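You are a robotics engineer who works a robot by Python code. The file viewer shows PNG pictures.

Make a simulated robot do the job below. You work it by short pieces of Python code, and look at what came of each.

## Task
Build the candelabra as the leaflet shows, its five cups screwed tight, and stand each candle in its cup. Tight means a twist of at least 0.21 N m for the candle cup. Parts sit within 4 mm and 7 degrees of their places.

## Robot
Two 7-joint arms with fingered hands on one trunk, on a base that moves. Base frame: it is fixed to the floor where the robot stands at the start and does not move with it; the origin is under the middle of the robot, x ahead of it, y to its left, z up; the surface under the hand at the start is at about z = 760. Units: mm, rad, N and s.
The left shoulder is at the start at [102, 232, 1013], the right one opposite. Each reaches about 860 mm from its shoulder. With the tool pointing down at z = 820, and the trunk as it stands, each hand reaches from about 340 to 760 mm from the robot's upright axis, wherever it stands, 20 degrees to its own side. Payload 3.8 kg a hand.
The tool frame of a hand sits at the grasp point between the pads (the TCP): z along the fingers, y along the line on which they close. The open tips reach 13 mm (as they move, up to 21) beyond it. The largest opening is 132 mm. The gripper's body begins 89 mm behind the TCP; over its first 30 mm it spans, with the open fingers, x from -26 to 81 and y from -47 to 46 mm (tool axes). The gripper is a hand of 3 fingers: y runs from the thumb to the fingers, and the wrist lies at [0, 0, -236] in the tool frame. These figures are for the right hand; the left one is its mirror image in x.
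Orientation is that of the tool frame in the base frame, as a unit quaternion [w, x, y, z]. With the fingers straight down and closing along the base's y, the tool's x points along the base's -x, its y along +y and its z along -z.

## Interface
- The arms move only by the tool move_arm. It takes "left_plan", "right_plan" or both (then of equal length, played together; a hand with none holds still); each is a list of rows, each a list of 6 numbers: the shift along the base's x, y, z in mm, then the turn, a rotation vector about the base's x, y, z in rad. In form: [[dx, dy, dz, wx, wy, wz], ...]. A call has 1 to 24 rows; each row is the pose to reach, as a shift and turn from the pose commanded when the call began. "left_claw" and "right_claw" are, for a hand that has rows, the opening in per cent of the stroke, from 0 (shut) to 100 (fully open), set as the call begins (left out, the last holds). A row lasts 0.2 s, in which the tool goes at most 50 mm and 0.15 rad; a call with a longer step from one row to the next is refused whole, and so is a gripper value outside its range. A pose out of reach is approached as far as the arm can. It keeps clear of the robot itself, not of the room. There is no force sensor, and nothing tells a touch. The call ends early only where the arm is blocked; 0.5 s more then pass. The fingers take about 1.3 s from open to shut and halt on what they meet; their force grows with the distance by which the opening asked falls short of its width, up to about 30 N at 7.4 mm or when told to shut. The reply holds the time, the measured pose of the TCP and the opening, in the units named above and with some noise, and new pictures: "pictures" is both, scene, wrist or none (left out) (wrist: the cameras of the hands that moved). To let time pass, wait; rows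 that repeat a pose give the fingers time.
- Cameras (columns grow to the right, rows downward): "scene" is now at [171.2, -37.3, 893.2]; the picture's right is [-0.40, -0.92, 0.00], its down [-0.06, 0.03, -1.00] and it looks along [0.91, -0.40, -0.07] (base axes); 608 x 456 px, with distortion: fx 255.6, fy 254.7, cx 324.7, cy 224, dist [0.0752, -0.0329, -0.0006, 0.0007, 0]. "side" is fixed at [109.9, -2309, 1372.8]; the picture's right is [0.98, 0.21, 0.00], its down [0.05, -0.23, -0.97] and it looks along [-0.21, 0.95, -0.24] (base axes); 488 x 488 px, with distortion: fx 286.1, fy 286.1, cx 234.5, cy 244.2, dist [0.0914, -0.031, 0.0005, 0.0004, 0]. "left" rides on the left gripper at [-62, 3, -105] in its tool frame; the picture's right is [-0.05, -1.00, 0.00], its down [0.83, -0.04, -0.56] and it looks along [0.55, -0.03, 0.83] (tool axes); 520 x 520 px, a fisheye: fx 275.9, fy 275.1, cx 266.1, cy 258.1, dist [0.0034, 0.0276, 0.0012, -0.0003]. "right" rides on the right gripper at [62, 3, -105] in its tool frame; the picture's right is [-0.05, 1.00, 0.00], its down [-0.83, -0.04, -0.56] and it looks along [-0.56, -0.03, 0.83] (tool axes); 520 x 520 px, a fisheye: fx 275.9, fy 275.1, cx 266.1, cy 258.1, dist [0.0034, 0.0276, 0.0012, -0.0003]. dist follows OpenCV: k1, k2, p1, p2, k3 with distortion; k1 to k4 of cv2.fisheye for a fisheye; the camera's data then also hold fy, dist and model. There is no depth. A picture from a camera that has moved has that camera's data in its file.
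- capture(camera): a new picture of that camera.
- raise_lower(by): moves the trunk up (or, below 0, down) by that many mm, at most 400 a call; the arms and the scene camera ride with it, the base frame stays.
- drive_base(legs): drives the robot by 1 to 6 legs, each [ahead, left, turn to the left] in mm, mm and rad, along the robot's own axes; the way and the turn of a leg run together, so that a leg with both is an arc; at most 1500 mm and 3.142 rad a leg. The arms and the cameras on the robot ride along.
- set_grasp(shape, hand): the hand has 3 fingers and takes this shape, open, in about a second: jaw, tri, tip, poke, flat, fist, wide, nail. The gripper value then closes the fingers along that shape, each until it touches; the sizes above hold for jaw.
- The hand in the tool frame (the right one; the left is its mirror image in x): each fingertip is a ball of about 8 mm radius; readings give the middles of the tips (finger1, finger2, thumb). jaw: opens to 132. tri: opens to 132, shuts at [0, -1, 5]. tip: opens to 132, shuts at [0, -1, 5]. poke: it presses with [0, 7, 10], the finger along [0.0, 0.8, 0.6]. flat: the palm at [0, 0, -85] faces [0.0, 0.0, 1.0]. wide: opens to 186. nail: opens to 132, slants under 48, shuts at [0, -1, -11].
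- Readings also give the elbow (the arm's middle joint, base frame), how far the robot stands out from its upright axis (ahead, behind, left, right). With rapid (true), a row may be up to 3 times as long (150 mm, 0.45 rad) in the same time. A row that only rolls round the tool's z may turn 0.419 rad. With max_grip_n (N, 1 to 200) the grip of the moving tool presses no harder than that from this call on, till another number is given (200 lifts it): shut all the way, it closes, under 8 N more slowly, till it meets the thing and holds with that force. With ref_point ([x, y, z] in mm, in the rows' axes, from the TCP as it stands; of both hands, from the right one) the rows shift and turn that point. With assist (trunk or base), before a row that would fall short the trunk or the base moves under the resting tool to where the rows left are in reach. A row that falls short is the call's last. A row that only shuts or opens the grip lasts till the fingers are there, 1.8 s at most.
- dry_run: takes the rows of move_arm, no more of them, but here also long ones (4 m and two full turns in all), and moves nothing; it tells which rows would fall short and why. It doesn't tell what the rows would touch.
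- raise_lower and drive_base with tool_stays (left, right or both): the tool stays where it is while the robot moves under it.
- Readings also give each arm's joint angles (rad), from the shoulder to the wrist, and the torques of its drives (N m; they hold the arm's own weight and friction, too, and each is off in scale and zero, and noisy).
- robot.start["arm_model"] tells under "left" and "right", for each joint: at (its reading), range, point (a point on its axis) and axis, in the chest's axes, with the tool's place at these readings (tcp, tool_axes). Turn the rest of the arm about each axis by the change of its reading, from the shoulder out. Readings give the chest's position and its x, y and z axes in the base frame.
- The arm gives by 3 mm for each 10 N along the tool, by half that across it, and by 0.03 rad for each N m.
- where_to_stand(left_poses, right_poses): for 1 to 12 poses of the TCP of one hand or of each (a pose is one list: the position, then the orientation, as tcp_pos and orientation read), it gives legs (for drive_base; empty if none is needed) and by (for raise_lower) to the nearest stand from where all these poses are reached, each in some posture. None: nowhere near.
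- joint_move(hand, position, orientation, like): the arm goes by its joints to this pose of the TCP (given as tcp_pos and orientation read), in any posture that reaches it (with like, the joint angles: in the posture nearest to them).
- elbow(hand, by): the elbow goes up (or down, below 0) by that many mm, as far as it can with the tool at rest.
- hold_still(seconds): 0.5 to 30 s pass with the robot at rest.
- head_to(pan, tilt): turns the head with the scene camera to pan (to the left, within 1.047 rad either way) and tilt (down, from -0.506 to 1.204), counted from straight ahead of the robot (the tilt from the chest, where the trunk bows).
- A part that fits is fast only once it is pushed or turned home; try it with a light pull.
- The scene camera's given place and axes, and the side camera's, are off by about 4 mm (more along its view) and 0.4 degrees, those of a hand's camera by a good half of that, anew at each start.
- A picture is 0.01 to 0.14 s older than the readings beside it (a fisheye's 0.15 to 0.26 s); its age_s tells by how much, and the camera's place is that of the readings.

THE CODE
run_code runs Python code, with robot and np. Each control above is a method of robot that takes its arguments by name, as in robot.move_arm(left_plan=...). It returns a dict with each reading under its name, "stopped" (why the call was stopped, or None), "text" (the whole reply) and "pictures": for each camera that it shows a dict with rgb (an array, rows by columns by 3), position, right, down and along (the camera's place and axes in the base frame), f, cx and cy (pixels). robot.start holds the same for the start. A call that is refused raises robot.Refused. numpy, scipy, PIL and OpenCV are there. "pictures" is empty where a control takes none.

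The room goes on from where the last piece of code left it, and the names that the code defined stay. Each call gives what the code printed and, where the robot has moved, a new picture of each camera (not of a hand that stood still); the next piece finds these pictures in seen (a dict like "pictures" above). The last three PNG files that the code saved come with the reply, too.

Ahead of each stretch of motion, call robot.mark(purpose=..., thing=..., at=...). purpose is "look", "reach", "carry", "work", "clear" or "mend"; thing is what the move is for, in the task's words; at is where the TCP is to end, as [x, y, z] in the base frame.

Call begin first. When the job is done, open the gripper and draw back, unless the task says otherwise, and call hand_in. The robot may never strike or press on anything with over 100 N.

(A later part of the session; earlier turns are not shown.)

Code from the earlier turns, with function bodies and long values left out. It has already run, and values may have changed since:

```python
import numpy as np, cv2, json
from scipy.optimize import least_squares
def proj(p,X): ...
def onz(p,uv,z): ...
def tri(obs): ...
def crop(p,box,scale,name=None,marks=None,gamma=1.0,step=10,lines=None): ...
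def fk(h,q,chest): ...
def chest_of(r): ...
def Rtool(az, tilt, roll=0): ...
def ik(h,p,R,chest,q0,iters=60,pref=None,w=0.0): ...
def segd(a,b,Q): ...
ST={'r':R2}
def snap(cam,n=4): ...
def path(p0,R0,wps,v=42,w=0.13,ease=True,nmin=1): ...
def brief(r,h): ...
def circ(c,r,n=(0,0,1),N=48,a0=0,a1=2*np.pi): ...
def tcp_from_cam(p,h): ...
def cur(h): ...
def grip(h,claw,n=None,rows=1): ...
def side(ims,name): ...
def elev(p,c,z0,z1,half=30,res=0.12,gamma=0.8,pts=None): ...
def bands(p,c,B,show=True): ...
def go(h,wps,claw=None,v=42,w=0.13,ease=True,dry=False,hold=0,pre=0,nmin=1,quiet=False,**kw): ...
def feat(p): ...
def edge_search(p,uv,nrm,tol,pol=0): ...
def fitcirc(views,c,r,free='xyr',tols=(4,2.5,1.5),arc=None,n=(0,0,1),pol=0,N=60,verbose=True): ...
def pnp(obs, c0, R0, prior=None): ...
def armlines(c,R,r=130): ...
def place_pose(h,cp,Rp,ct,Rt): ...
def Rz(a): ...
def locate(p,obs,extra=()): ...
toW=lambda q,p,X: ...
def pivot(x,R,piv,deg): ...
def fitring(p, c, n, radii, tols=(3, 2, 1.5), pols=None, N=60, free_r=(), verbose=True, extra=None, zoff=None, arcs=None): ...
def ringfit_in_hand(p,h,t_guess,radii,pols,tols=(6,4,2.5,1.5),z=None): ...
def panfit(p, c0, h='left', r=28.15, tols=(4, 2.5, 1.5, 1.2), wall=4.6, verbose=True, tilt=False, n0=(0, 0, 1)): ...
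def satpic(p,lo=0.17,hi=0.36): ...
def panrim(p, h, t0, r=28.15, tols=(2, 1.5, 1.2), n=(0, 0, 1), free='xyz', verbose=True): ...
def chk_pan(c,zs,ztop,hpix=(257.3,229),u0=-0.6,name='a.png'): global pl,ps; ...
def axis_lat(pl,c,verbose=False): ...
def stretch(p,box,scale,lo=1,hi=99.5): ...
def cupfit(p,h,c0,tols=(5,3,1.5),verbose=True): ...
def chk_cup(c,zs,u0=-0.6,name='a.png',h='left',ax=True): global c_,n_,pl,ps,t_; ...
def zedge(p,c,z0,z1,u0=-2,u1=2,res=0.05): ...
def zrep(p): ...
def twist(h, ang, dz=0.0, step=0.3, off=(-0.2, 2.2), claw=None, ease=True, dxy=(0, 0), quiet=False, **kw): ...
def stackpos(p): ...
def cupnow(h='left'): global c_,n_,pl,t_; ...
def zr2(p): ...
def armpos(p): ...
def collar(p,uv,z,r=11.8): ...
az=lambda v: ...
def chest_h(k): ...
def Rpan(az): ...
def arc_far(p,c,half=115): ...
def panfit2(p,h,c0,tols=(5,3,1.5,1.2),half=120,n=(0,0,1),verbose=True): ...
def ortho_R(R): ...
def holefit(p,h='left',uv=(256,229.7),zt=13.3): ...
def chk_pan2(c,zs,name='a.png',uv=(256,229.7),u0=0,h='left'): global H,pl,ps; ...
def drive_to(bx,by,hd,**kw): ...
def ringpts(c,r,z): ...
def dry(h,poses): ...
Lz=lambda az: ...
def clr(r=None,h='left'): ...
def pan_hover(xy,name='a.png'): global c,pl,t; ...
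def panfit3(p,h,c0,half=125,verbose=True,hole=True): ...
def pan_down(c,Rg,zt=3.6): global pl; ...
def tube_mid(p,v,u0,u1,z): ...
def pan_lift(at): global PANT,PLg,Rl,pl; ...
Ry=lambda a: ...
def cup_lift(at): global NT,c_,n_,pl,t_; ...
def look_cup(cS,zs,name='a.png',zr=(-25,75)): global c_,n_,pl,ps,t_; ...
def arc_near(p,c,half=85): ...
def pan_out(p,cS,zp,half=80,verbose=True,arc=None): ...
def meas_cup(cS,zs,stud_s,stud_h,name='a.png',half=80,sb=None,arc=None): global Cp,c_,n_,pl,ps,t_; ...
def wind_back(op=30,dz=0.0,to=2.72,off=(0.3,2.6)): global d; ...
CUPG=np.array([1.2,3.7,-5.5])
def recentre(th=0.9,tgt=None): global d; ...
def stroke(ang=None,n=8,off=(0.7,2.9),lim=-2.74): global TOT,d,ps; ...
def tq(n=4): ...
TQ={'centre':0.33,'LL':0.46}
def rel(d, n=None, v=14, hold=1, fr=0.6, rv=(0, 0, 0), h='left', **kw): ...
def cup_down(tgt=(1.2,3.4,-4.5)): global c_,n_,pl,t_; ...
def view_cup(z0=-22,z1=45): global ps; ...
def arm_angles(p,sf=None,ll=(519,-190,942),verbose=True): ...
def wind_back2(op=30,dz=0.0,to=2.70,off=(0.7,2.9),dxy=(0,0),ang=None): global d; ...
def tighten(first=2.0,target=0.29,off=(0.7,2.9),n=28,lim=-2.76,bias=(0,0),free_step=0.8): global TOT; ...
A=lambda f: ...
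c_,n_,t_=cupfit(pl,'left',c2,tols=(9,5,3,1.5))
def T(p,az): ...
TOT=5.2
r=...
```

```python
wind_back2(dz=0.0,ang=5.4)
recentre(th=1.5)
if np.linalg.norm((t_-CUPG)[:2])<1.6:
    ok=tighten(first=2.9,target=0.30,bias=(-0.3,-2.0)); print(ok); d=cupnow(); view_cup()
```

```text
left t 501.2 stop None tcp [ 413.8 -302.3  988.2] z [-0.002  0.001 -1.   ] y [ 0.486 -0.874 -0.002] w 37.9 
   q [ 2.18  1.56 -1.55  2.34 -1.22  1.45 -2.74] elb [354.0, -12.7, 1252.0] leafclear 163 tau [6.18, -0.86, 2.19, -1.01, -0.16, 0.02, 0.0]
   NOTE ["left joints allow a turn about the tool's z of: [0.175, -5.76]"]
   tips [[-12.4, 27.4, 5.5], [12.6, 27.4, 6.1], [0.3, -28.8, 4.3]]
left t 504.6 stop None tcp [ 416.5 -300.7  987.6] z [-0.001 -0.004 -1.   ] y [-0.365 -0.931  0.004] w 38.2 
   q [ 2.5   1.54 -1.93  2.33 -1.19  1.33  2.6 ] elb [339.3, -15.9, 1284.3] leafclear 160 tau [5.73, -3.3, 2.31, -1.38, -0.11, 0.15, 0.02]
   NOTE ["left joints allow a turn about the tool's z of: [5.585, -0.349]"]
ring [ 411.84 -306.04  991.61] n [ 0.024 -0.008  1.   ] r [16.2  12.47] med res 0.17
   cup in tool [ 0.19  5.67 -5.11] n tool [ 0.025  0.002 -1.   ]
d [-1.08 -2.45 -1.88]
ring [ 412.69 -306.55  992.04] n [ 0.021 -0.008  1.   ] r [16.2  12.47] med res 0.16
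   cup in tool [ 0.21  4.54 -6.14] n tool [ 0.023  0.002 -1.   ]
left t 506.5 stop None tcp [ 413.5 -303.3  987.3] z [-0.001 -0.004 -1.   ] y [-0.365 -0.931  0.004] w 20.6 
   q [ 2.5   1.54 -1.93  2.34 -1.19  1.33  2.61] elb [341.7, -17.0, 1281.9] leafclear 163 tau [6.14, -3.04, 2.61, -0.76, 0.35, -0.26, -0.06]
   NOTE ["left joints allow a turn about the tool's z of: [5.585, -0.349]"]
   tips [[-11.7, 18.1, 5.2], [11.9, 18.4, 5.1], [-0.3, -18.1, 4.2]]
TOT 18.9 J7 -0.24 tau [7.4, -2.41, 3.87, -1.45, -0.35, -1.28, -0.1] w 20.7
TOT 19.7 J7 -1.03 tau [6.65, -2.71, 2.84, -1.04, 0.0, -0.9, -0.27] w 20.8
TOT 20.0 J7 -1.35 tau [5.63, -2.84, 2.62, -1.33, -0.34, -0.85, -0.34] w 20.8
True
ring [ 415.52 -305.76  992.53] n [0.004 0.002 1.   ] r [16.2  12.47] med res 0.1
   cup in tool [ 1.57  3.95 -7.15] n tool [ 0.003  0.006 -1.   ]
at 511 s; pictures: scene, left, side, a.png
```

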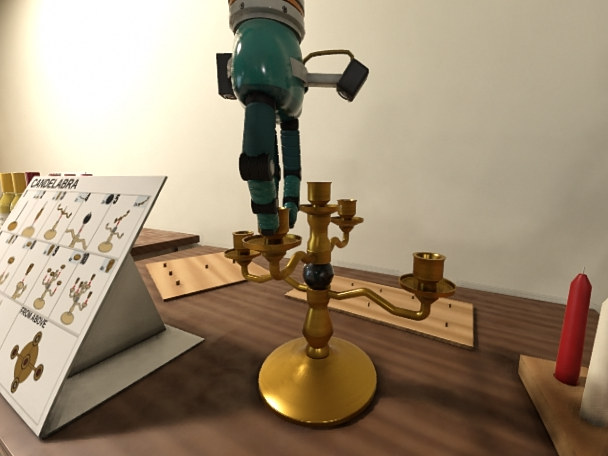

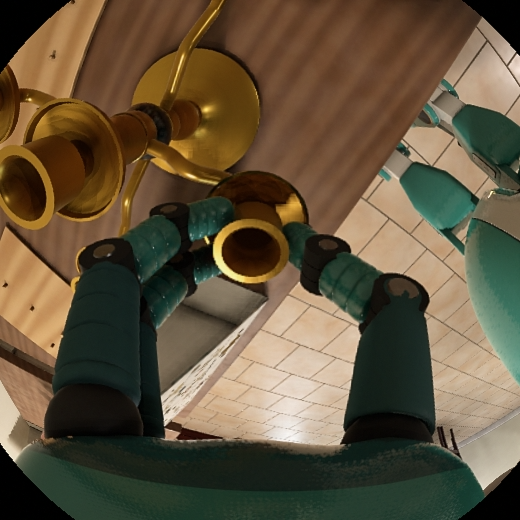

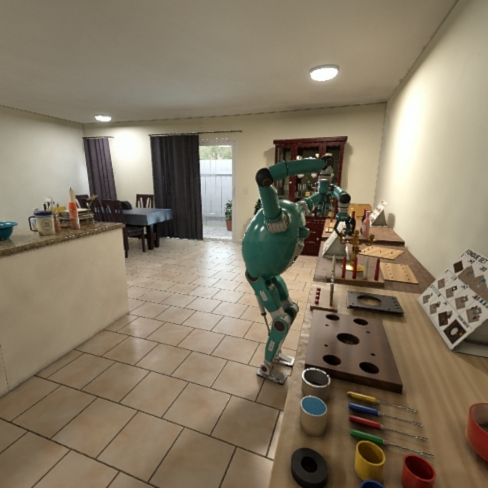

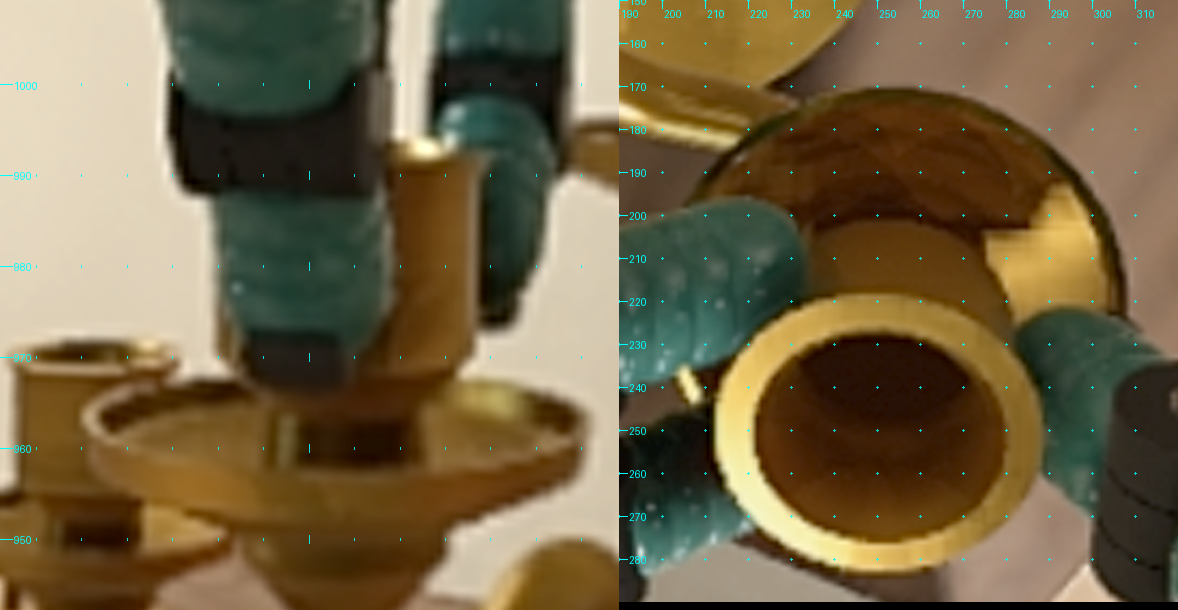

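```python
r=twist('left',0.35,dz=0.05,off=(0.7,2.9),step=0.2,dxy=(0.1,0.5)); TOT+=0.35
TQ['SN']=-r['left_joint torques'][6]
robot.mark(purpose='clear',thing='candle cup',at=[413.,-304.,1030.])
r=grip('left',32)
r=rel([0,0,42],v=16,hold=0)
pl=snap('left',10); ps=snap('scene',10); PL_d=pl; PS_d=ps
print(TQ)
```

```text
left t 512.2 stop None tcp [ 410.6 -306.8  985.9] z [ 0.     0.006 -1.   ] y [ 1.    -0.023 -0.   ] w 20.9 
   q [ 2.24  1.54 -1.61  2.35 -1.22  1.43 -1.69] elb [356.8, -14.0, 1256.5] leafclear 167 tau [7.2, -1.83, 3.64, -0.75, -0.03, -0.88, -0.42]
   NOTE ["left joints allow a turn about the tool's z of: [1.222, -4.712]"]
left t 513.5 stop None tcp [ 409.  -308.7  986.4] z [-0.001  0.001 -1.   ] y [ 0.999 -0.034 -0.001] w 42.4 
   q [ 2.24  1.54 -1.61  2.34 -1.21  1.42 -1.7 ] elb [359.3, -16.9, 1255.3] leafclear 169 tau [6.21, -0.81, 2.21, -1.12, -0.19, 0.05, 0.01]
   NOTE ["left joints allow a turn about the tool's z of: [1.222, -4.712]"]
   tips [[-12.0, 29.4, 4.7], [12.0, 29.6, 5.0], [-0.1, -29.7, 3.4]]
left t 514.8 stop None tcp [ 409.3 -308.4 1028.3] z [-0.001  0.001 -1.   ] y [ 0.999 -0.034 -0.001] w 42.1 
   q [ 2.3   1.55 -1.54  2.29 -1.11  1.52 -1.72] elb [348.9, -15.7, 1264.8] leafclear 184 tau [6.52, -1.38, 2.42, -1.3, -0.14, 0.09, 0.02]
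   NOTE ["left joints allow a turn about the tool's z of: [1.222, -4.887]"]
{'centre': 0.33, 'LL': 0.46, 'SF': 0.4, 'LR': 0.41, 'SN': 0.42}
at 515 s; pictures: scene, left, side
```

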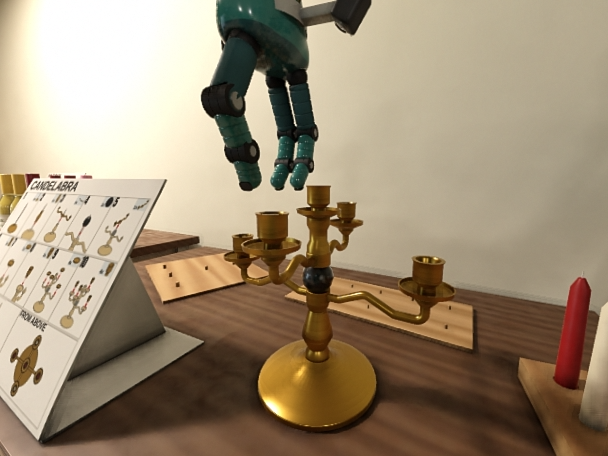

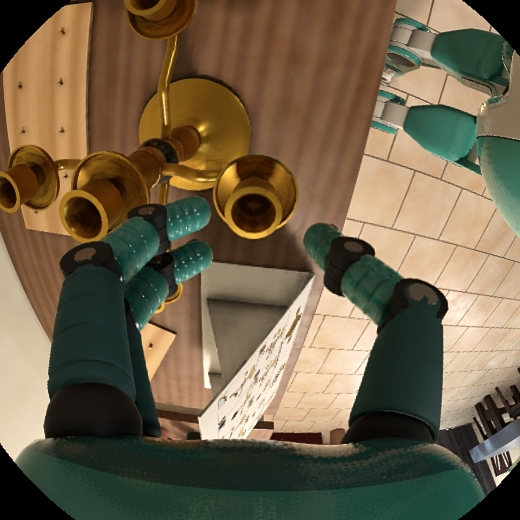

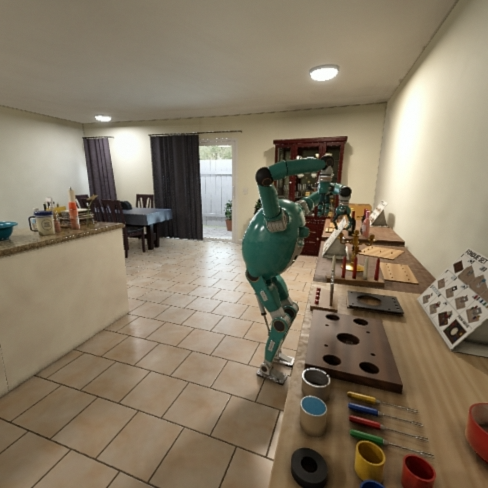

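```python
K={}
for n,uv,z in (('SN',(255,213),992.5),('C',(80,219),1018.3),('SF',(7,195),992.5)):
    K[n]=fitcirc(pl,onz(pl,uv,z),12.47,free='xy',tols=(5,3,1.5),pol=1)[:3]
Cf=fitcirc(pl,(502,-318,766.3),77.5,free='xy',tols=(8,3,1.5),arc=(-210,-60))[:3]
K['LR']=fitcirc(pl,(486,-448,942),12.47,free='xy',tols=(8,3,1.5),pol=1,arc=(20,160))[:3]
print('short dir',np.degrees(np.arctan2(*(K['SF']-K['SN'])[[1,0]])),np.linalg.norm(K['SF']-K['SN']),'via centre',np.degrees(np.arctan2(*(K['C']-K['SN'])[[1,0]])),'long',np.degrees(np.arctan2(*(Cf-K['LR'])[[1,0]])))
im1=crop(pl,(0,0,310,260),2.6,step=20,gamma=0.7,lines=[circ(c,12.47) for c in K.values()]+[circ(Cf,77.5)])
im1.save('a.png')
crop(ps,(0,170,180,440),4.5,'b.png',step=0)
for n,c,r_ in (('SN',K['SN'],14.2),('C',K['C'],14.2),('SF',K['SF'],14.2),('LR',K['LR'],14.2),('LL',np.array([517,-189,942.]),14.2)):
    o,_=bands(ps,c,[(c[2]-9,c[2]-4,r_,4)])
```

```text
circle [ 415.34 -305.83  992.5    12.47] med res 0.2
circle [ 505.05 -316.78 1018.3    12.47] med res 0.12
circle [ 594.42 -328.73  992.5    12.47] med res 0.07
circle [ 504.31 -317.    766.3    77.5 ] med res 0.11
circle [ 488.63 -446.73  942.     12.47] med res 0.17
short dir -7.288121637006666 180.5440106955694 via centre -6.961285767896821 long 83.10820853894379
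scene lat [ 0.51 -0.86  0.  ] z986:-1.88(r14.5)
scene lat [ 0.36 -0.93  0.  ] z1012:-0.80(r14.4)
scene lat [ 0.26 -0.97  0.  ] z986:-0.24(r14.4)
scene lat [-0.05 -1.    0.  ] z936:0.01(r14.7)
scene lat [ 0.61 -0.79  0.  ] z936:0.91(r14.2)
at 515 s; pictures: a.png, b.png
```

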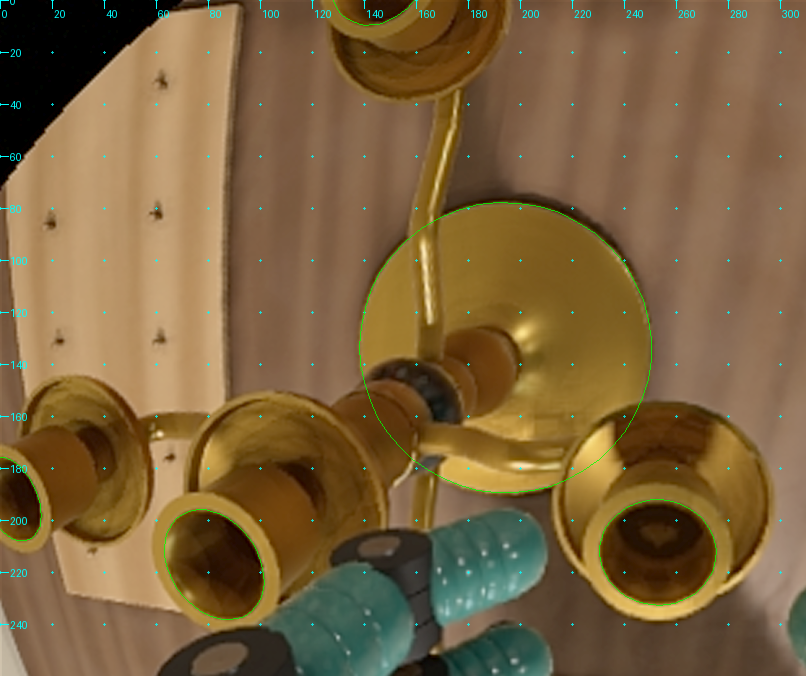

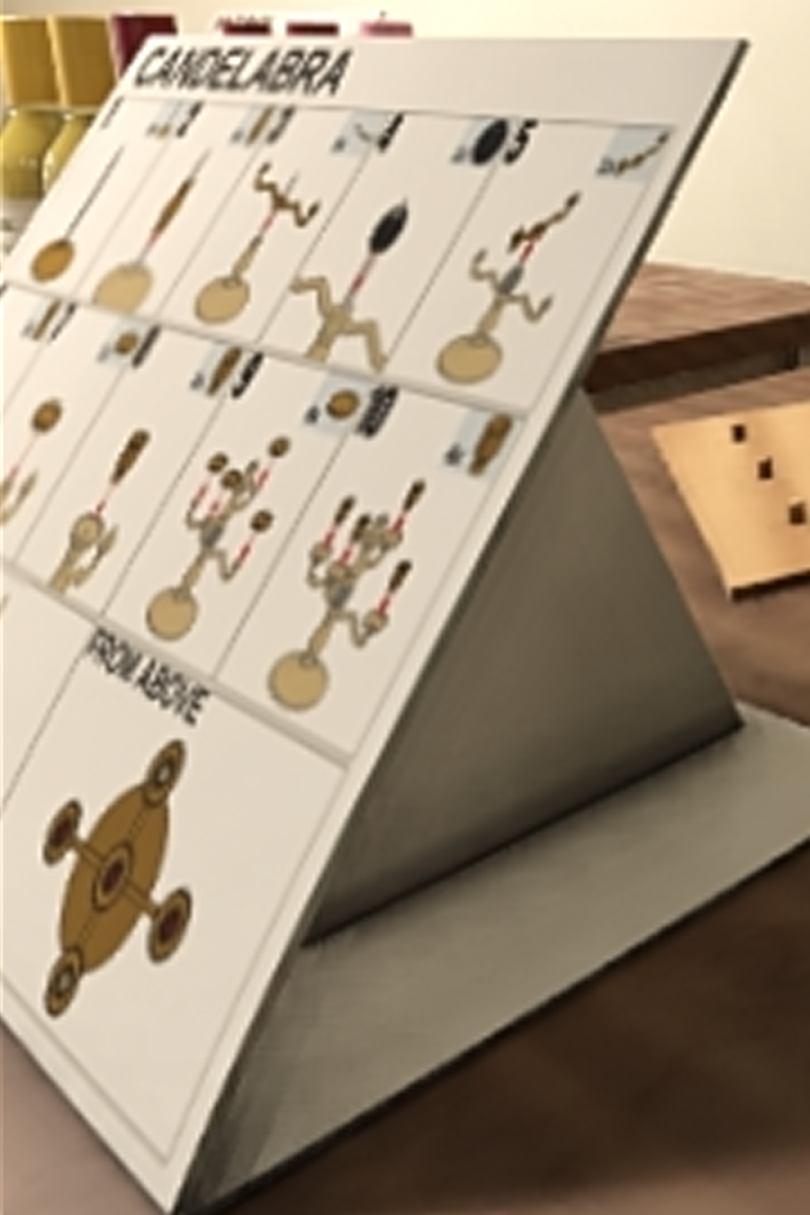

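```python
K=dict(SN=np.array([413,-305.5,992.5]),C=np.array([502.5,-316.7,1018.3]),SF=np.array([592,-328.3,992.5]),LR=np.array([486.5,-446.5,942.]),LL=np.array([518,-188,942.]))
CD={i+1:np.array([336+60*i,-614+1.75*i,918.]) for i in range(5)}
def cand_pts(names): return np.array([K[n]+[0,0,z] for n in names for z in np.arange(0,140,10)]).reshape(-1,3)
def simc(poses,names,every=3,q0=None):
    r=ST['r']; q=np.array(r['left_joint angles'] if q0 is None else q0); ch=chest_of(r); Q=np.vstack([cand_pts(names),np.array(list(K.values()))]); out=[]
    for i,(p,R) in enumerate(poses):
        q,e,er,P=ik('left',p,R,ch,q,iters=12); cl=min(segd(P[1],P[3],Q)-55,segd(P[3],P[5],Q)-50); out.append(cl)
        if every and (i%every==0 or i==len(poses)-1): print(i,p.round(),q.round(2),'elb',P[3].round(),'arm clr',round(cl),'err',round(e,1))
    return q,min(out)
x,R=cur('left'); Rc_=Rtool(-180,0,180)
q=None; pp=(x,R); names=[]
for cn,kn in ((5,'LL'),(4,'SF'),(3,'LR'),(1,'SN'),(2,'C')):
    P_=path(pp[0],pp[1],[(CD[cn]+[0,0,80],Rc_),(CD[cn]+[0,0,-46],Rc_)]); q,m=simc(P_,names,every=0,q0=q); print('pick',cn,q.round(2),round(m),fk('left',q,chest_of(ST['r']))[2][3].round())
    pe=K[kn]+[0,0,82]; P_=path(P_[-1][0],Rc_,[(CD[cn]+[0,0,40],Rc_),(pe+[0,0,60],Rc_),(pe,Rc_),(pe+[0,0,80],Rc_)]); q,m=simc(P_,names,every=0,q0=q); print('  place',kn,q.round(2),round(m)); pp=P_[-1]; names.append(kn)
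```

```text
pick 5 [ 2.11  0.38 -1.81  0.93 -1.11  1.29 -0.43] 124 [ 432. -354. 1178.]
  place LL [ 2.53  1.69 -1.79  1.8  -1.13  1.76 -0.71] 134
pick 4 [ 2.18  0.45 -1.84  1.24 -1.13  1.19 -0.2 ] 142 [ 433. -339. 1207.]
  place SF [ 2.51  1.17 -1.77  1.3  -1.03  1.76 -0.7 ] 155
pick 3 [ 2.25  0.46 -1.87  1.47 -1.14  1.11 -0.01] 141 [ 426. -339. 1230.]
  place LR [ 2.55  1.04 -1.75  1.67 -0.94  1.53 -0.26] 149
pick 1 [ 2.42  0.37 -1.89  1.78 -1.14  0.95  0.34] 126 [ 395. -371. 1272.]
  place SN [ 2.75  1.5  -1.73  2.02 -0.86  1.74 -0.25] 137
pick 2 [ 2.35  0.42 -1.91  1.64 -1.11  1.    0.16] 73 [ 410. -354. 1258.]
  place C [ 2.69  1.33 -1.8   1.64 -0.93  1.78 -0.5 ] 82
at 515 s; pictures: none, as the robot has not moved
```

```python
x,R=cur('left'); az0=-272; A=lambda f:Rtool(az0+(-180-az0)*f,0,180)
CANT=np.array([0.8,1.6])   # candle axis in the tool frame when held
ph=np.r_[CD[5][:2],962]-Rc_@np.r_[CANT,0]
robot.mark(purpose='reach',thing='red candle',at=[576.,-607.,872.])
r=go('left',[(np.array([425,-390,1036.]),A(0.25)),(np.array([510,-525,1018.]),A(0.65)),(ph+[-6,8,18],A(0.95)),(ph,Rc_)],hold=3)
pl=snap('left',8); ps=snap('scene',8)
def cone(base,axis=(0,0,1),L=150,p=None):
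    # silhouette lines of a candle with its foot's centre at base
    base=np.array(base,float); a=np.array(axis,float)/np.linalg.norm(axis); s=np.cross(a,p['position']-base); s/=np.linalg.norm(s)
    prof=[(0,10.5),(L-14,8.2),(L,3)]
    return [[base+a*h+sg*s*r_ for h,r_ in prof] for sg in (-1,1)]+[[base+a*L,base+a*(L+8)]]
crop(pl,(170,110,350,330),4,'a.png',gamma=0.7,lines=cone(CD[5]-[0,0,150],p=pl)+[circ(np.r_[CD[5][:2],785],11)]); clr()
```

```text
left t 518.2 stop None tcp [ 575.6 -605.1  960.8] z [-0.004  0.    -1.   ] y [ 0.004  1.    -0.   ] w 42.1 
   q [ 2.24  0.43 -1.76  0.93 -1.05  1.43 -0.44] elb [424.7, -348.3, 1227.3] leafclear 247 tau [15.96, 4.22, 1.57, -1.65, -0.25, -0.06, 0.0]
   NOTE ["left joints allow a turn about the tool's z of: [2.618, -3.665]"]
clear of candelabra 162 leaflet 247
at 518 s; pictures: scene, left, side, a.png
```

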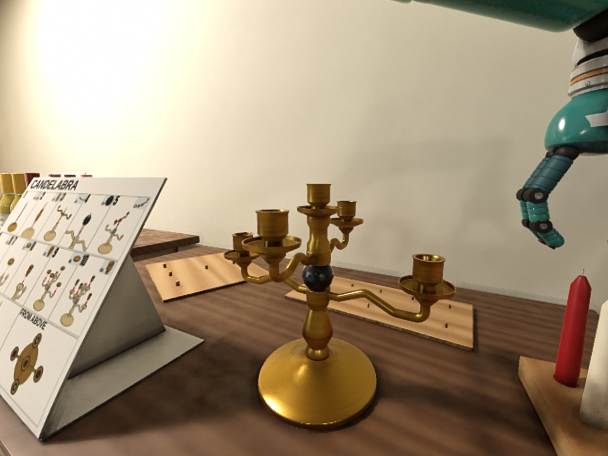

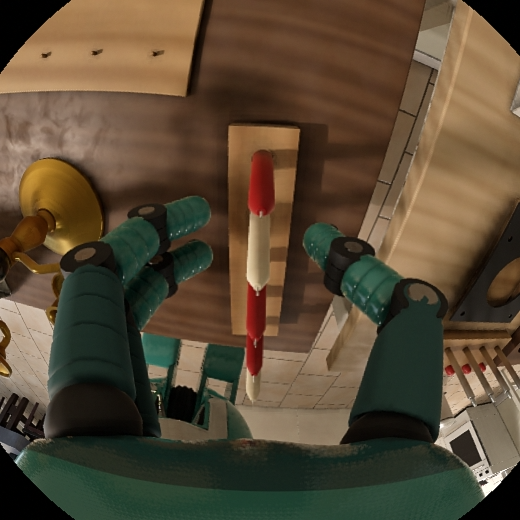

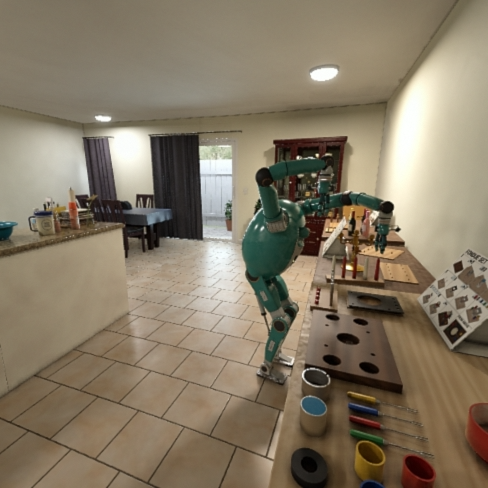

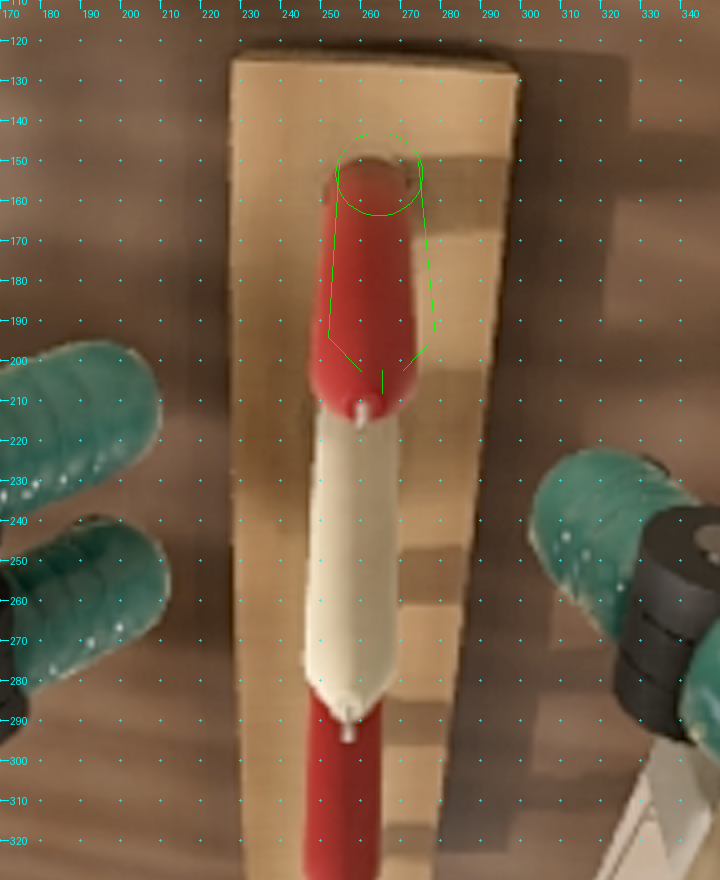

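```python
side([crop(ps,(545,260,608,400),5),crop(pl,(235,270,285,410),5,gamma=0.8)],'a.png')
B=onz(pl,(262,160),785); print('foot',B)
for z in (914,918,922): print(z,onz(pl,(260.3,211.5),z),onz(pl,(257,286.5),z))
```

```text
foot [ 569.17  -604.391  785.   ]
914 [ 568.519 -604.196  914.   ] [ 510.471 -604.238  914.   ]
918 [ 570.318 -604.165  918.   ] [ 513.808 -604.205  918.   ]
922 [ 572.116 -604.133  922.   ] [ 517.146 -604.173  922.   ]
at 518 s; pictures: a.png
```

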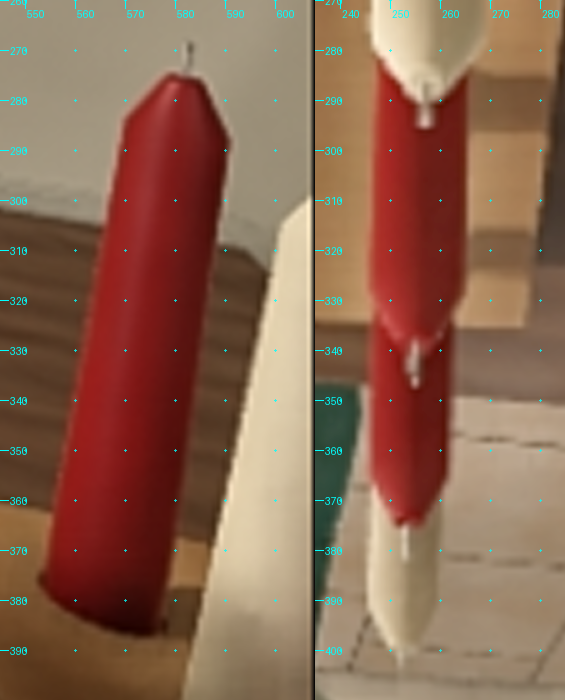

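```python
T,e=tri([(pl,(260.3,211.5)),(ps,(581.5,275))]); print(T,e)
B,e=tri([(pl,(262,160)),(ps,(565.5,381))]); print(B,e)
for uv in ((260.3,211.5),(257,286.5),(255,338.5),(253,374.5),(252,400)):
    print(onz(pl,uv,916).round(1))
elev(ps,np.array([569.3,-604.3,0]),770,935,half=25,res=0.2).save('a.png')
o,_=bands(ps,np.array([569.3,-604.3,0]),[(795,805,10.3,3),(830,840,9.8,3),(865,875,9,3),(890,898,8.4,3)])
```

```text
[ 568.962 -605.388  916.345] [array([2., 1.]), array([-1.7, -0.1])]
[ 568.607 -605.692  785.001] [array([1.2, 0.6]), array([-1.6, -0.5])]
[ 569.4 -604.2  916. ]
[ 512.1 -604.2  916. ]
[ 454.7 -604.3  916. ]
[ 396.8 -603.8  916. ]
[ 338.9 -603.6  916. ]
scene lat [-0.42 -0.91  0.  ] z800:2.70(r10.4) z835:2.46(r9.7) z870:2.39(r9.0) z894:2.85(r8.6)
at 518 s; pictures: a.png
```

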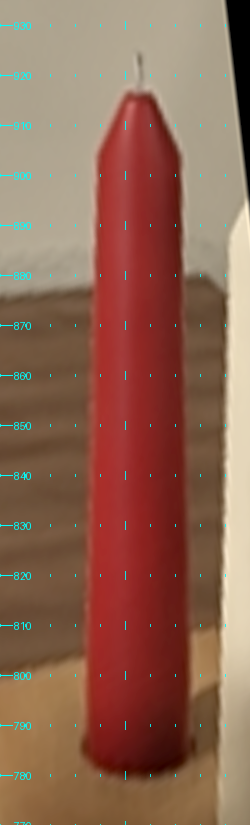

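```python
CD={i+1:np.array([339+57.6*i,-604.1,916.]) for i in range(5)}
CANT=np.array([1.0,3.3])
def can_down(T,zg=872.):
    global pl
    x,R=cur('left'); x2,R2=tcp_from_cam(pl,'left')
    tgt=np.r_[T[:2],zg]-R2@np.r_[CANT,0]; r=rel(tgt-x2,v=22,fr=0.4,hold=1)
    pl=snap('left',8); x,R=tcp_from_cam(pl,'left'); print('tcp',x.round(1))
    u,v=proj(pl,T); crop(pl,(u-70,v-190,u+70,v+50),3.6,'a.png',gamma=0.7,lines=cone(T-[0,0,150],p=pl)+[circ(np.r_[T[:2],785],11.5)])
def cone(base,axis=(0,0,1),L=150,p=None):
    base=np.array(base,float); a=np.array(axis,float)/np.linalg.norm(axis); s=np.cross(a,p['position']-base); s/=np.linalg.norm(s)
    prof=[(0,11),(L*0.3,10.15),(L*0.6,9.3),(L-12,8.4),(L,2.8)]
    return [[base+a*h+sg*s*r_ for h,r_ in prof] for sg in (-1,1)]+[[base+a*L,base+a*(L+8)]]
can_down(CD[5])
```

```text
left t 519.6 stop None tcp [ 571.1 -609.9  874.6] z [-0.004  0.    -1.   ] y [ 0.004  1.    -0.   ] w 42.1 
   q [ 2.14  0.38 -1.84  0.95 -1.07  1.28 -0.42] elb [431.2, -358.9, 1186.0] leafclear 233 tau [15.64, 4.12, 1.45, -1.5, -0.27, -0.04, 0.03]
   NOTE ["left joints allow a turn about the tool's z of: [2.618, -3.665]"]
tcp [ 571.6 -610.1  873.7]
at 520 s; pictures: scene, left, side, a.png
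```

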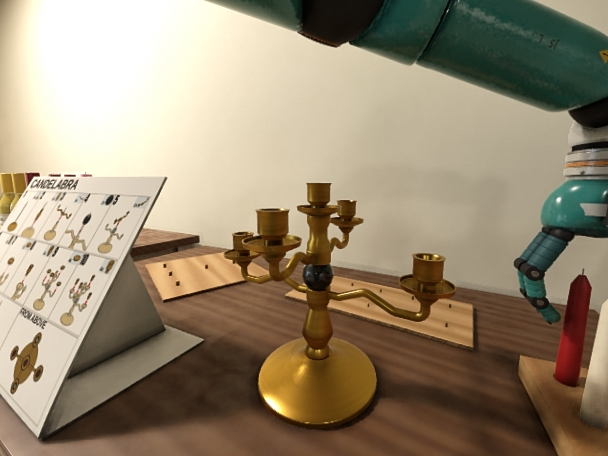

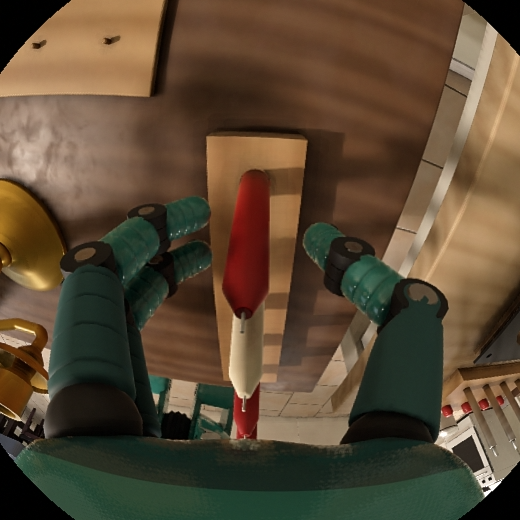

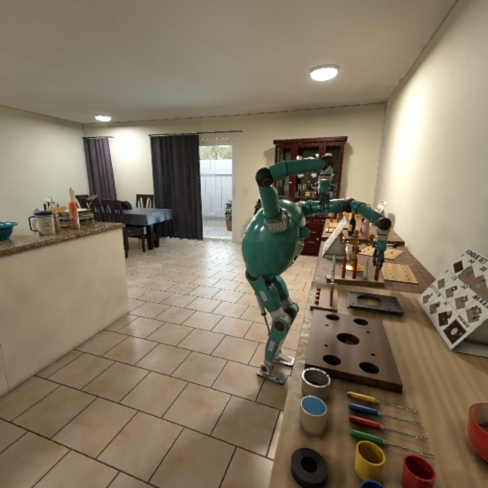

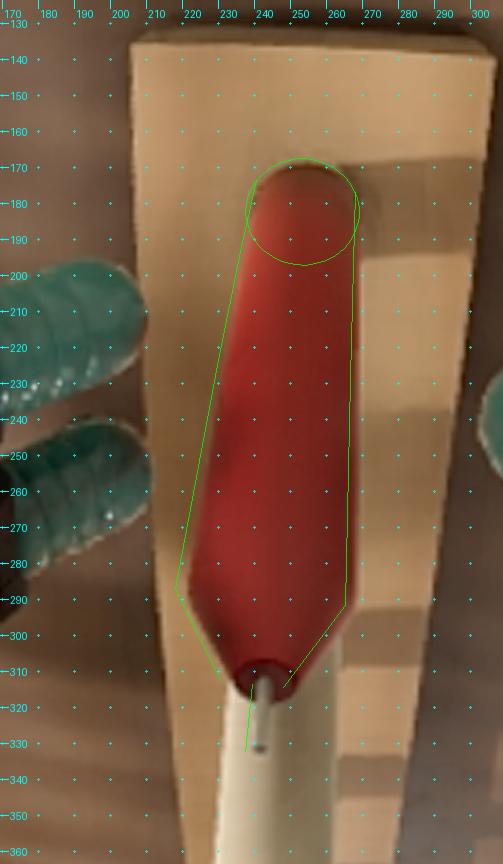

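```python
def can_in_tool(tip_uv,foot_uv=None,zt=916.):
    x,R=tcp_from_cam(pl,'left'); T=onz(pl,tip_uv,zt); tt=(T-x)@R
    Cb=fitcirc(pl,np.r_[T[:2],785] if foot_uv is None else onz(pl,foot_uv,785),11.2,free='xy',tols=(3,1.5),arc=arc_near(pl,T,75),N=30,verbose=False)
    tb=(Cb[:3]-x)@R; f=(5-tt[2])/(tb[2]-tt[2]); tg=tt+(tb-tt)*f
    print('tip',tt.round(1),'foot',tb.round(1),'at pads',tg.round(1)); return tg,R@np.r_[tg[:2]-CANT,0]
tg,d=can_in_tool((243,312.5),(254.5,184)); print(d)
```

```text
tip [  1.7   4.9 -42.3] foot [ 2.5  5.3 88.7] at pads [2. 5. 5.]
[-1.012  1.747  0.004]
at 520 s; pictures: none, as the robot has not moved
```

```python
def can_grip(d,n=8):
    global pl
    row=[float(d[0]),float(d[1]),0,0,0,0]
    r=robot.move_arm(left_plan=[row]*5,left_claw=0.0,max_grip_n=n); ST['r']=r; brief(r,'left'); print(r['left_fingertips'])
    if r['left_width']>15: r=grip('left',0,n)
    pl=snap('left',6); return r
r=can_grip(d); PLg=pl
crop(pl,(180,150,330,350),3.6,'a.png',gamma=0.7)
```

```text
left t 521.1 stop None tcp [ 571.  -609.5  875.1] z [-0.002 -0.002 -1.   ] y [ 0.004  1.    -0.002] w 11.7 
   q [ 2.14  0.39 -1.84  0.96 -1.08  1.27 -0.41] elb [433.2, -352.2, 1184.2] leafclear 233 tau [15.51, 3.51, 1.43, -1.77, -0.19, 0.07, -0.02]
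   NOTE ["left joints allow a turn about the tool's z of: [2.618, -3.665]"]
[[-12.3, 15.0, 5.4], [12.0, 13.9, 5.9], [0.1, -15.7, 3.7]]
at 521 s; pictures: scene, left, side, a.png
```

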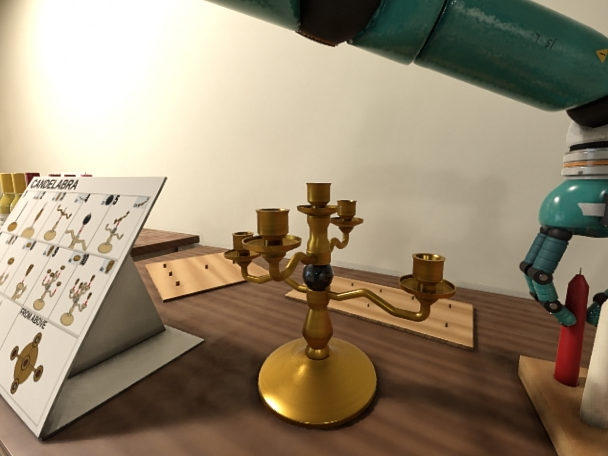

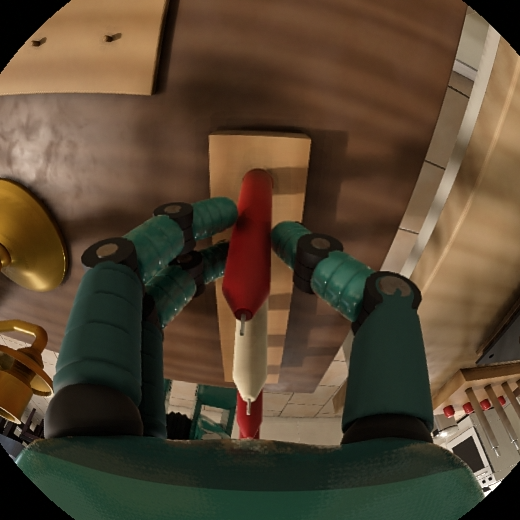

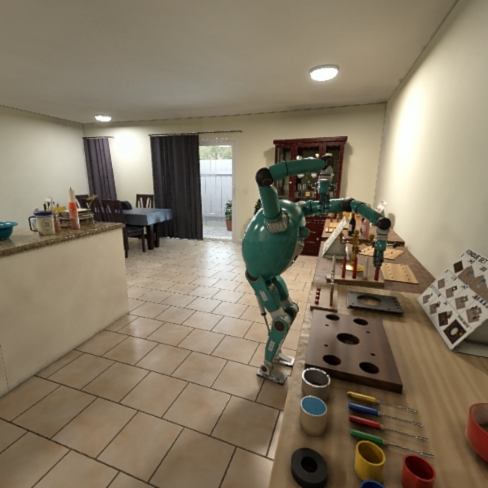

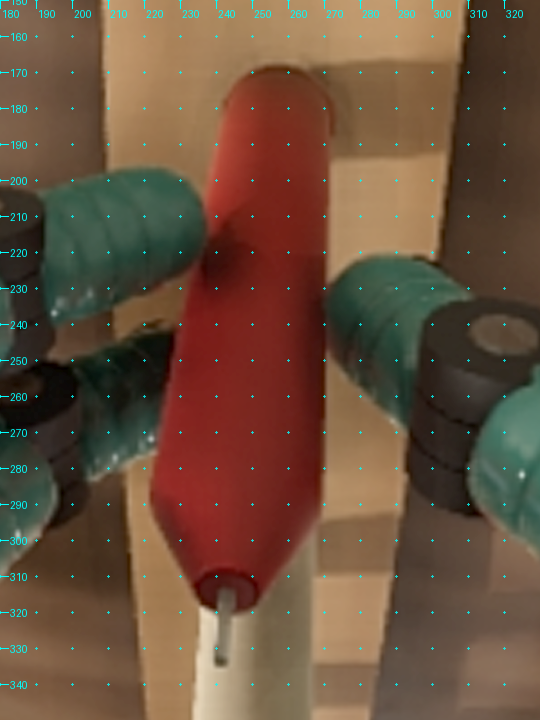

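```python
robot.mark(purpose='carry',thing='red candle',at=[518.,-188.,1025.])
r=robot.move_arm(left_plan=[[0,0,z,0,0,0] for z in (4,12,22,34,46)]); ST['r']=r; brief(r,'left')
pl=snap('left',8); ps=snap('scene',10); x,R=tcp_from_cam(pl,'left'); print(x)
c=x+R@np.r_[CANT,0]
side([elev(ps,c,775,975,half=25,res=0.25),crop(pl,(200,145,310,345),4,gamma=0.7)],'a.png')
o,_=bands(ps,c,[(822,830,10.8,4,2.5),(850,860,10.2,4,2.5),(890,900,9.4,4,2.5),(938,946,8.4,4,2.5)])
```

```text
left t 522.5 stop None tcp [ 570.8 -609.6  922.8] z [-0.002 -0.002 -1.   ] y [ 0.004  1.    -0.002] w 10.3 
   q [ 2.21  0.41 -1.81  0.96 -1.05  1.35 -0.42] elb [427.6, -351.1, 1213.1] leafclear 241 tau [15.77, 3.92, 1.81, -1.98, -0.16, 0.11, -0.04]
   NOTE ["left joints allow a turn about the tool's z of: [2.618, -3.665]"]
[ 570.58  -610.465  922.125]
scene lat [-0.43 -0.9   0.  ] z826:5.38(r12.0) z855:2.65(r10.2) z895:1.79(r9.5) z942:0.35(r8.6)
at 522 s; pictures: scene, left, side, a.png
```

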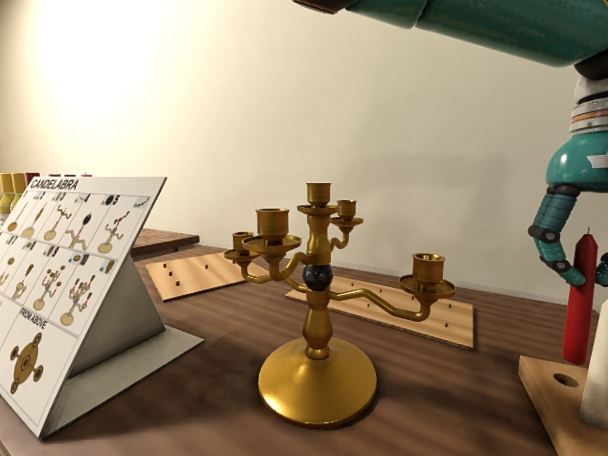

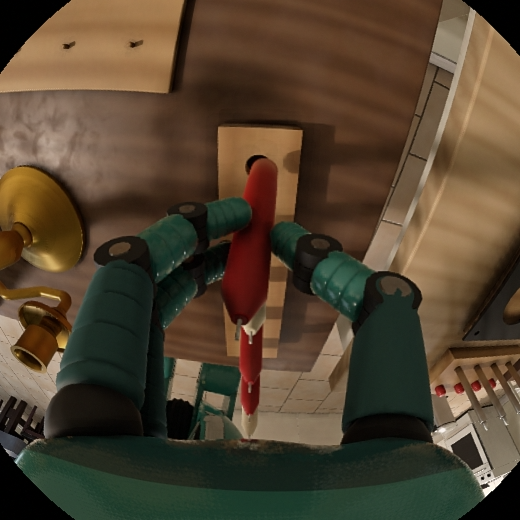

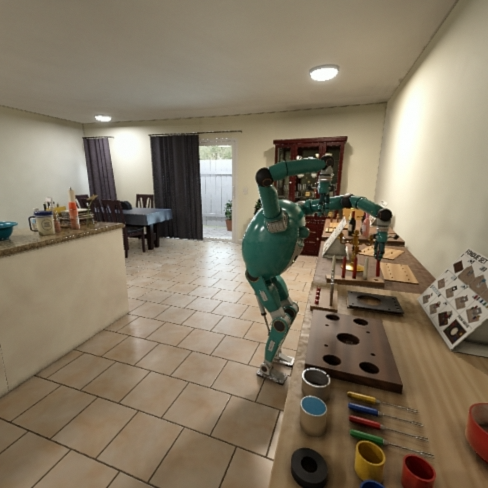

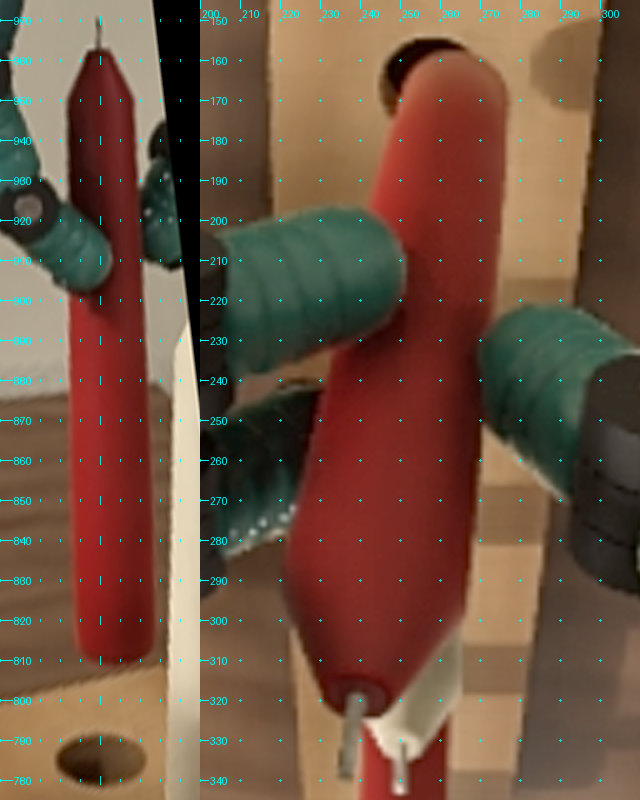

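```python
print(r['left_fingertips'])
CL=149.
def can_r(h): return np.interp(h,[0,2,CL-12,CL],[10.2,11,8.4,2.8])
def can_sil(p,B,a,hs,arc=True):
    # silhouette points and outward normals (picture) of a candle
    a=a/np.linalg.norm(a); P=[];Pin=[]
    for h in hs:
        c=B+a*h; s=np.cross(a,p['position']-c); s/=np.linalg.norm(s)
        for sg in (-1,1): P.append(c+sg*s*can_r(h)); Pin.append(c+sg*s*(can_r(h)-1))
    if arc:
        c=B+a*1.0; w=p['position']-c; w-=a*(w@a); w/=np.linalg.norm(w); s=np.cross(a,w)
        for t in np.radians(np.linspace(-65,65,15)):
            e=np.cos(t)*w+np.sin(t)*s; P.append(c+e*10.7); Pin.append(c+e*9.7)
    return np.array(P),np.array(Pin)
def canfit(views,B,a,tip=None,tols=(6,4,2.5,1.5),zfix=None,verbose=True):
    # views: (picture, heights, use the foot's arc); tip: list of (picture,uv)
    X=np.r_[B,a[0]/a[2],a[1]/a[2]]
    un=lambda X:(X[:3],np.r_[X[3:],1]/np.linalg.norm(np.r_[X[3:],1]))
    for tol in tols:
        E=[]
        for p,hs,arc in views:
            P,Pin=can_sil(p,*un(X),hs,arc); uv=proj(p,P); nr=uv-proj(p,Pin); nr/=np.linalg.norm(nr,axis=1,keepdims=True)
            e,w=edge_search(p,uv,nr,tol,0); E.append((p,hs,arc,e,nr,np.minimum(w/np.median(w),1.3)))
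        def res(X):
            B,a=un(X); o=[((proj(p,can_sil(p,B,a,hs,arc)[0])-e)*nr).sum(1)*w for p,hs,arc,e,nr,w in E]
            for p,uv in (tip or []): o.append(2*(proj(p,B+a*CL)-np.array(uv)))
            if zfix is not None: o.append([3*(B[2]-zfix)])
            return np.concatenate(o)
        so=least_squares(res,X,loss='soft_l1',f_scale=0.5); X=so.x
    B,a=un(X)
    if verbose: print('candle foot',B.round(2),'axis',a.round(3),'med res',np.median(np.abs(so.fun)).round(2))
    return B,a
def can_lines(p,B,a):
    P,_=can_sil(p,B,a,[1,CL-12,CL]); return [P[0:6:2],P[1:6:2],P[6:],[B+a*CL,B+a*(CL+8)]]
HS_h=[4,10,16,22,28,34,40,46,52,122,126,130,134]; HS_s=[6,14,22,30,38,46,54,62,70,125,130,135]
x,R=tcp_from_cam(pl,'left')
B0=x+R@np.array([-3,0,107.]); T0=onz(pl,(239,319),963)
B,a=canfit([(pl,HS_h,True)],B0,T0-B0,tip=[(pl,(239,319))],zfix=814.5)
Bt=(B-x)@R; At=a@R; print('tool foot',Bt.round(2),'axis',At.round(3),'at pads',(Bt+At*(5-Bt[2])/At[2]).round(2))
side([crop(pl,(200,145,310,345),4,gamma=0.7,lines=can_lines(pl,B,a)),crop(ps,(540,215,608,375),5,lines=can_lines(ps,B,a))],'a.png')
```

```text
[[-11.8, 11.4, 4.9], [12.0, 13.0, 4.6], [0.5, -13.3, 3.9]]
candle foot [ 573.29 -612.3   814.58] axis [-0.059  0.055  0.997] med res 0.36
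tool foot [ -2.93  -1.46 107.55] axis [ 0.061  0.052 -0.997] at pads [3.38 3.85 5.  ]
at 522 s; pictures: a.png
```

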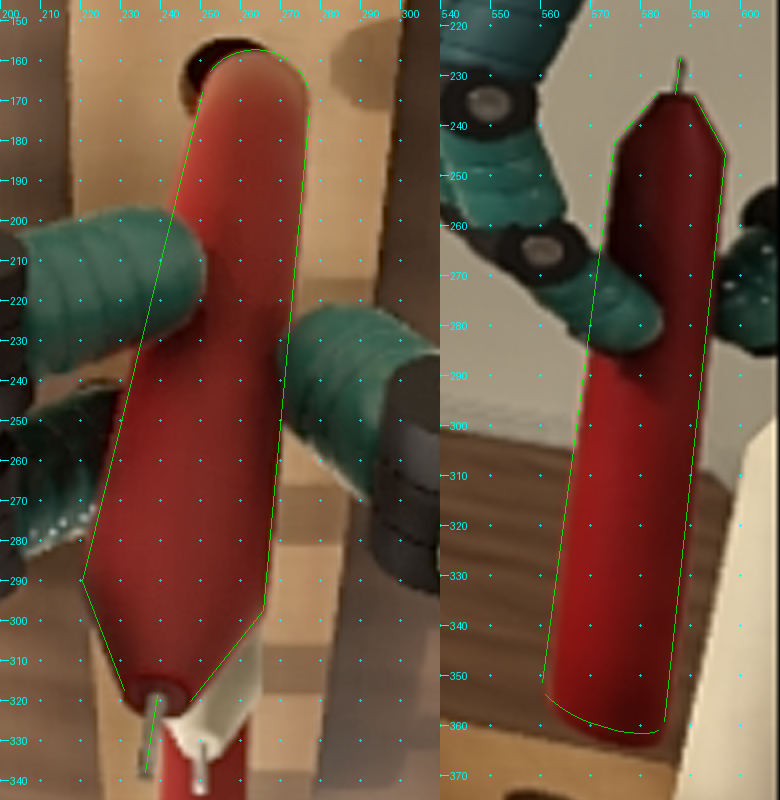

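```python
p1_=robot.capture(camera='left'); print(p1_['text'][:600])
pl2_=snap('left',6)
side([crop(PLg,(170,145,330,345),3,gamma=0.7),crop(pl,(170,145,330,345),3,gamma=0.7),crop(pl2_,(170,145,330,345),3,gamma=0.7)],'a.png')
```

```text
taken
at 522 s; pictures: a.png
```

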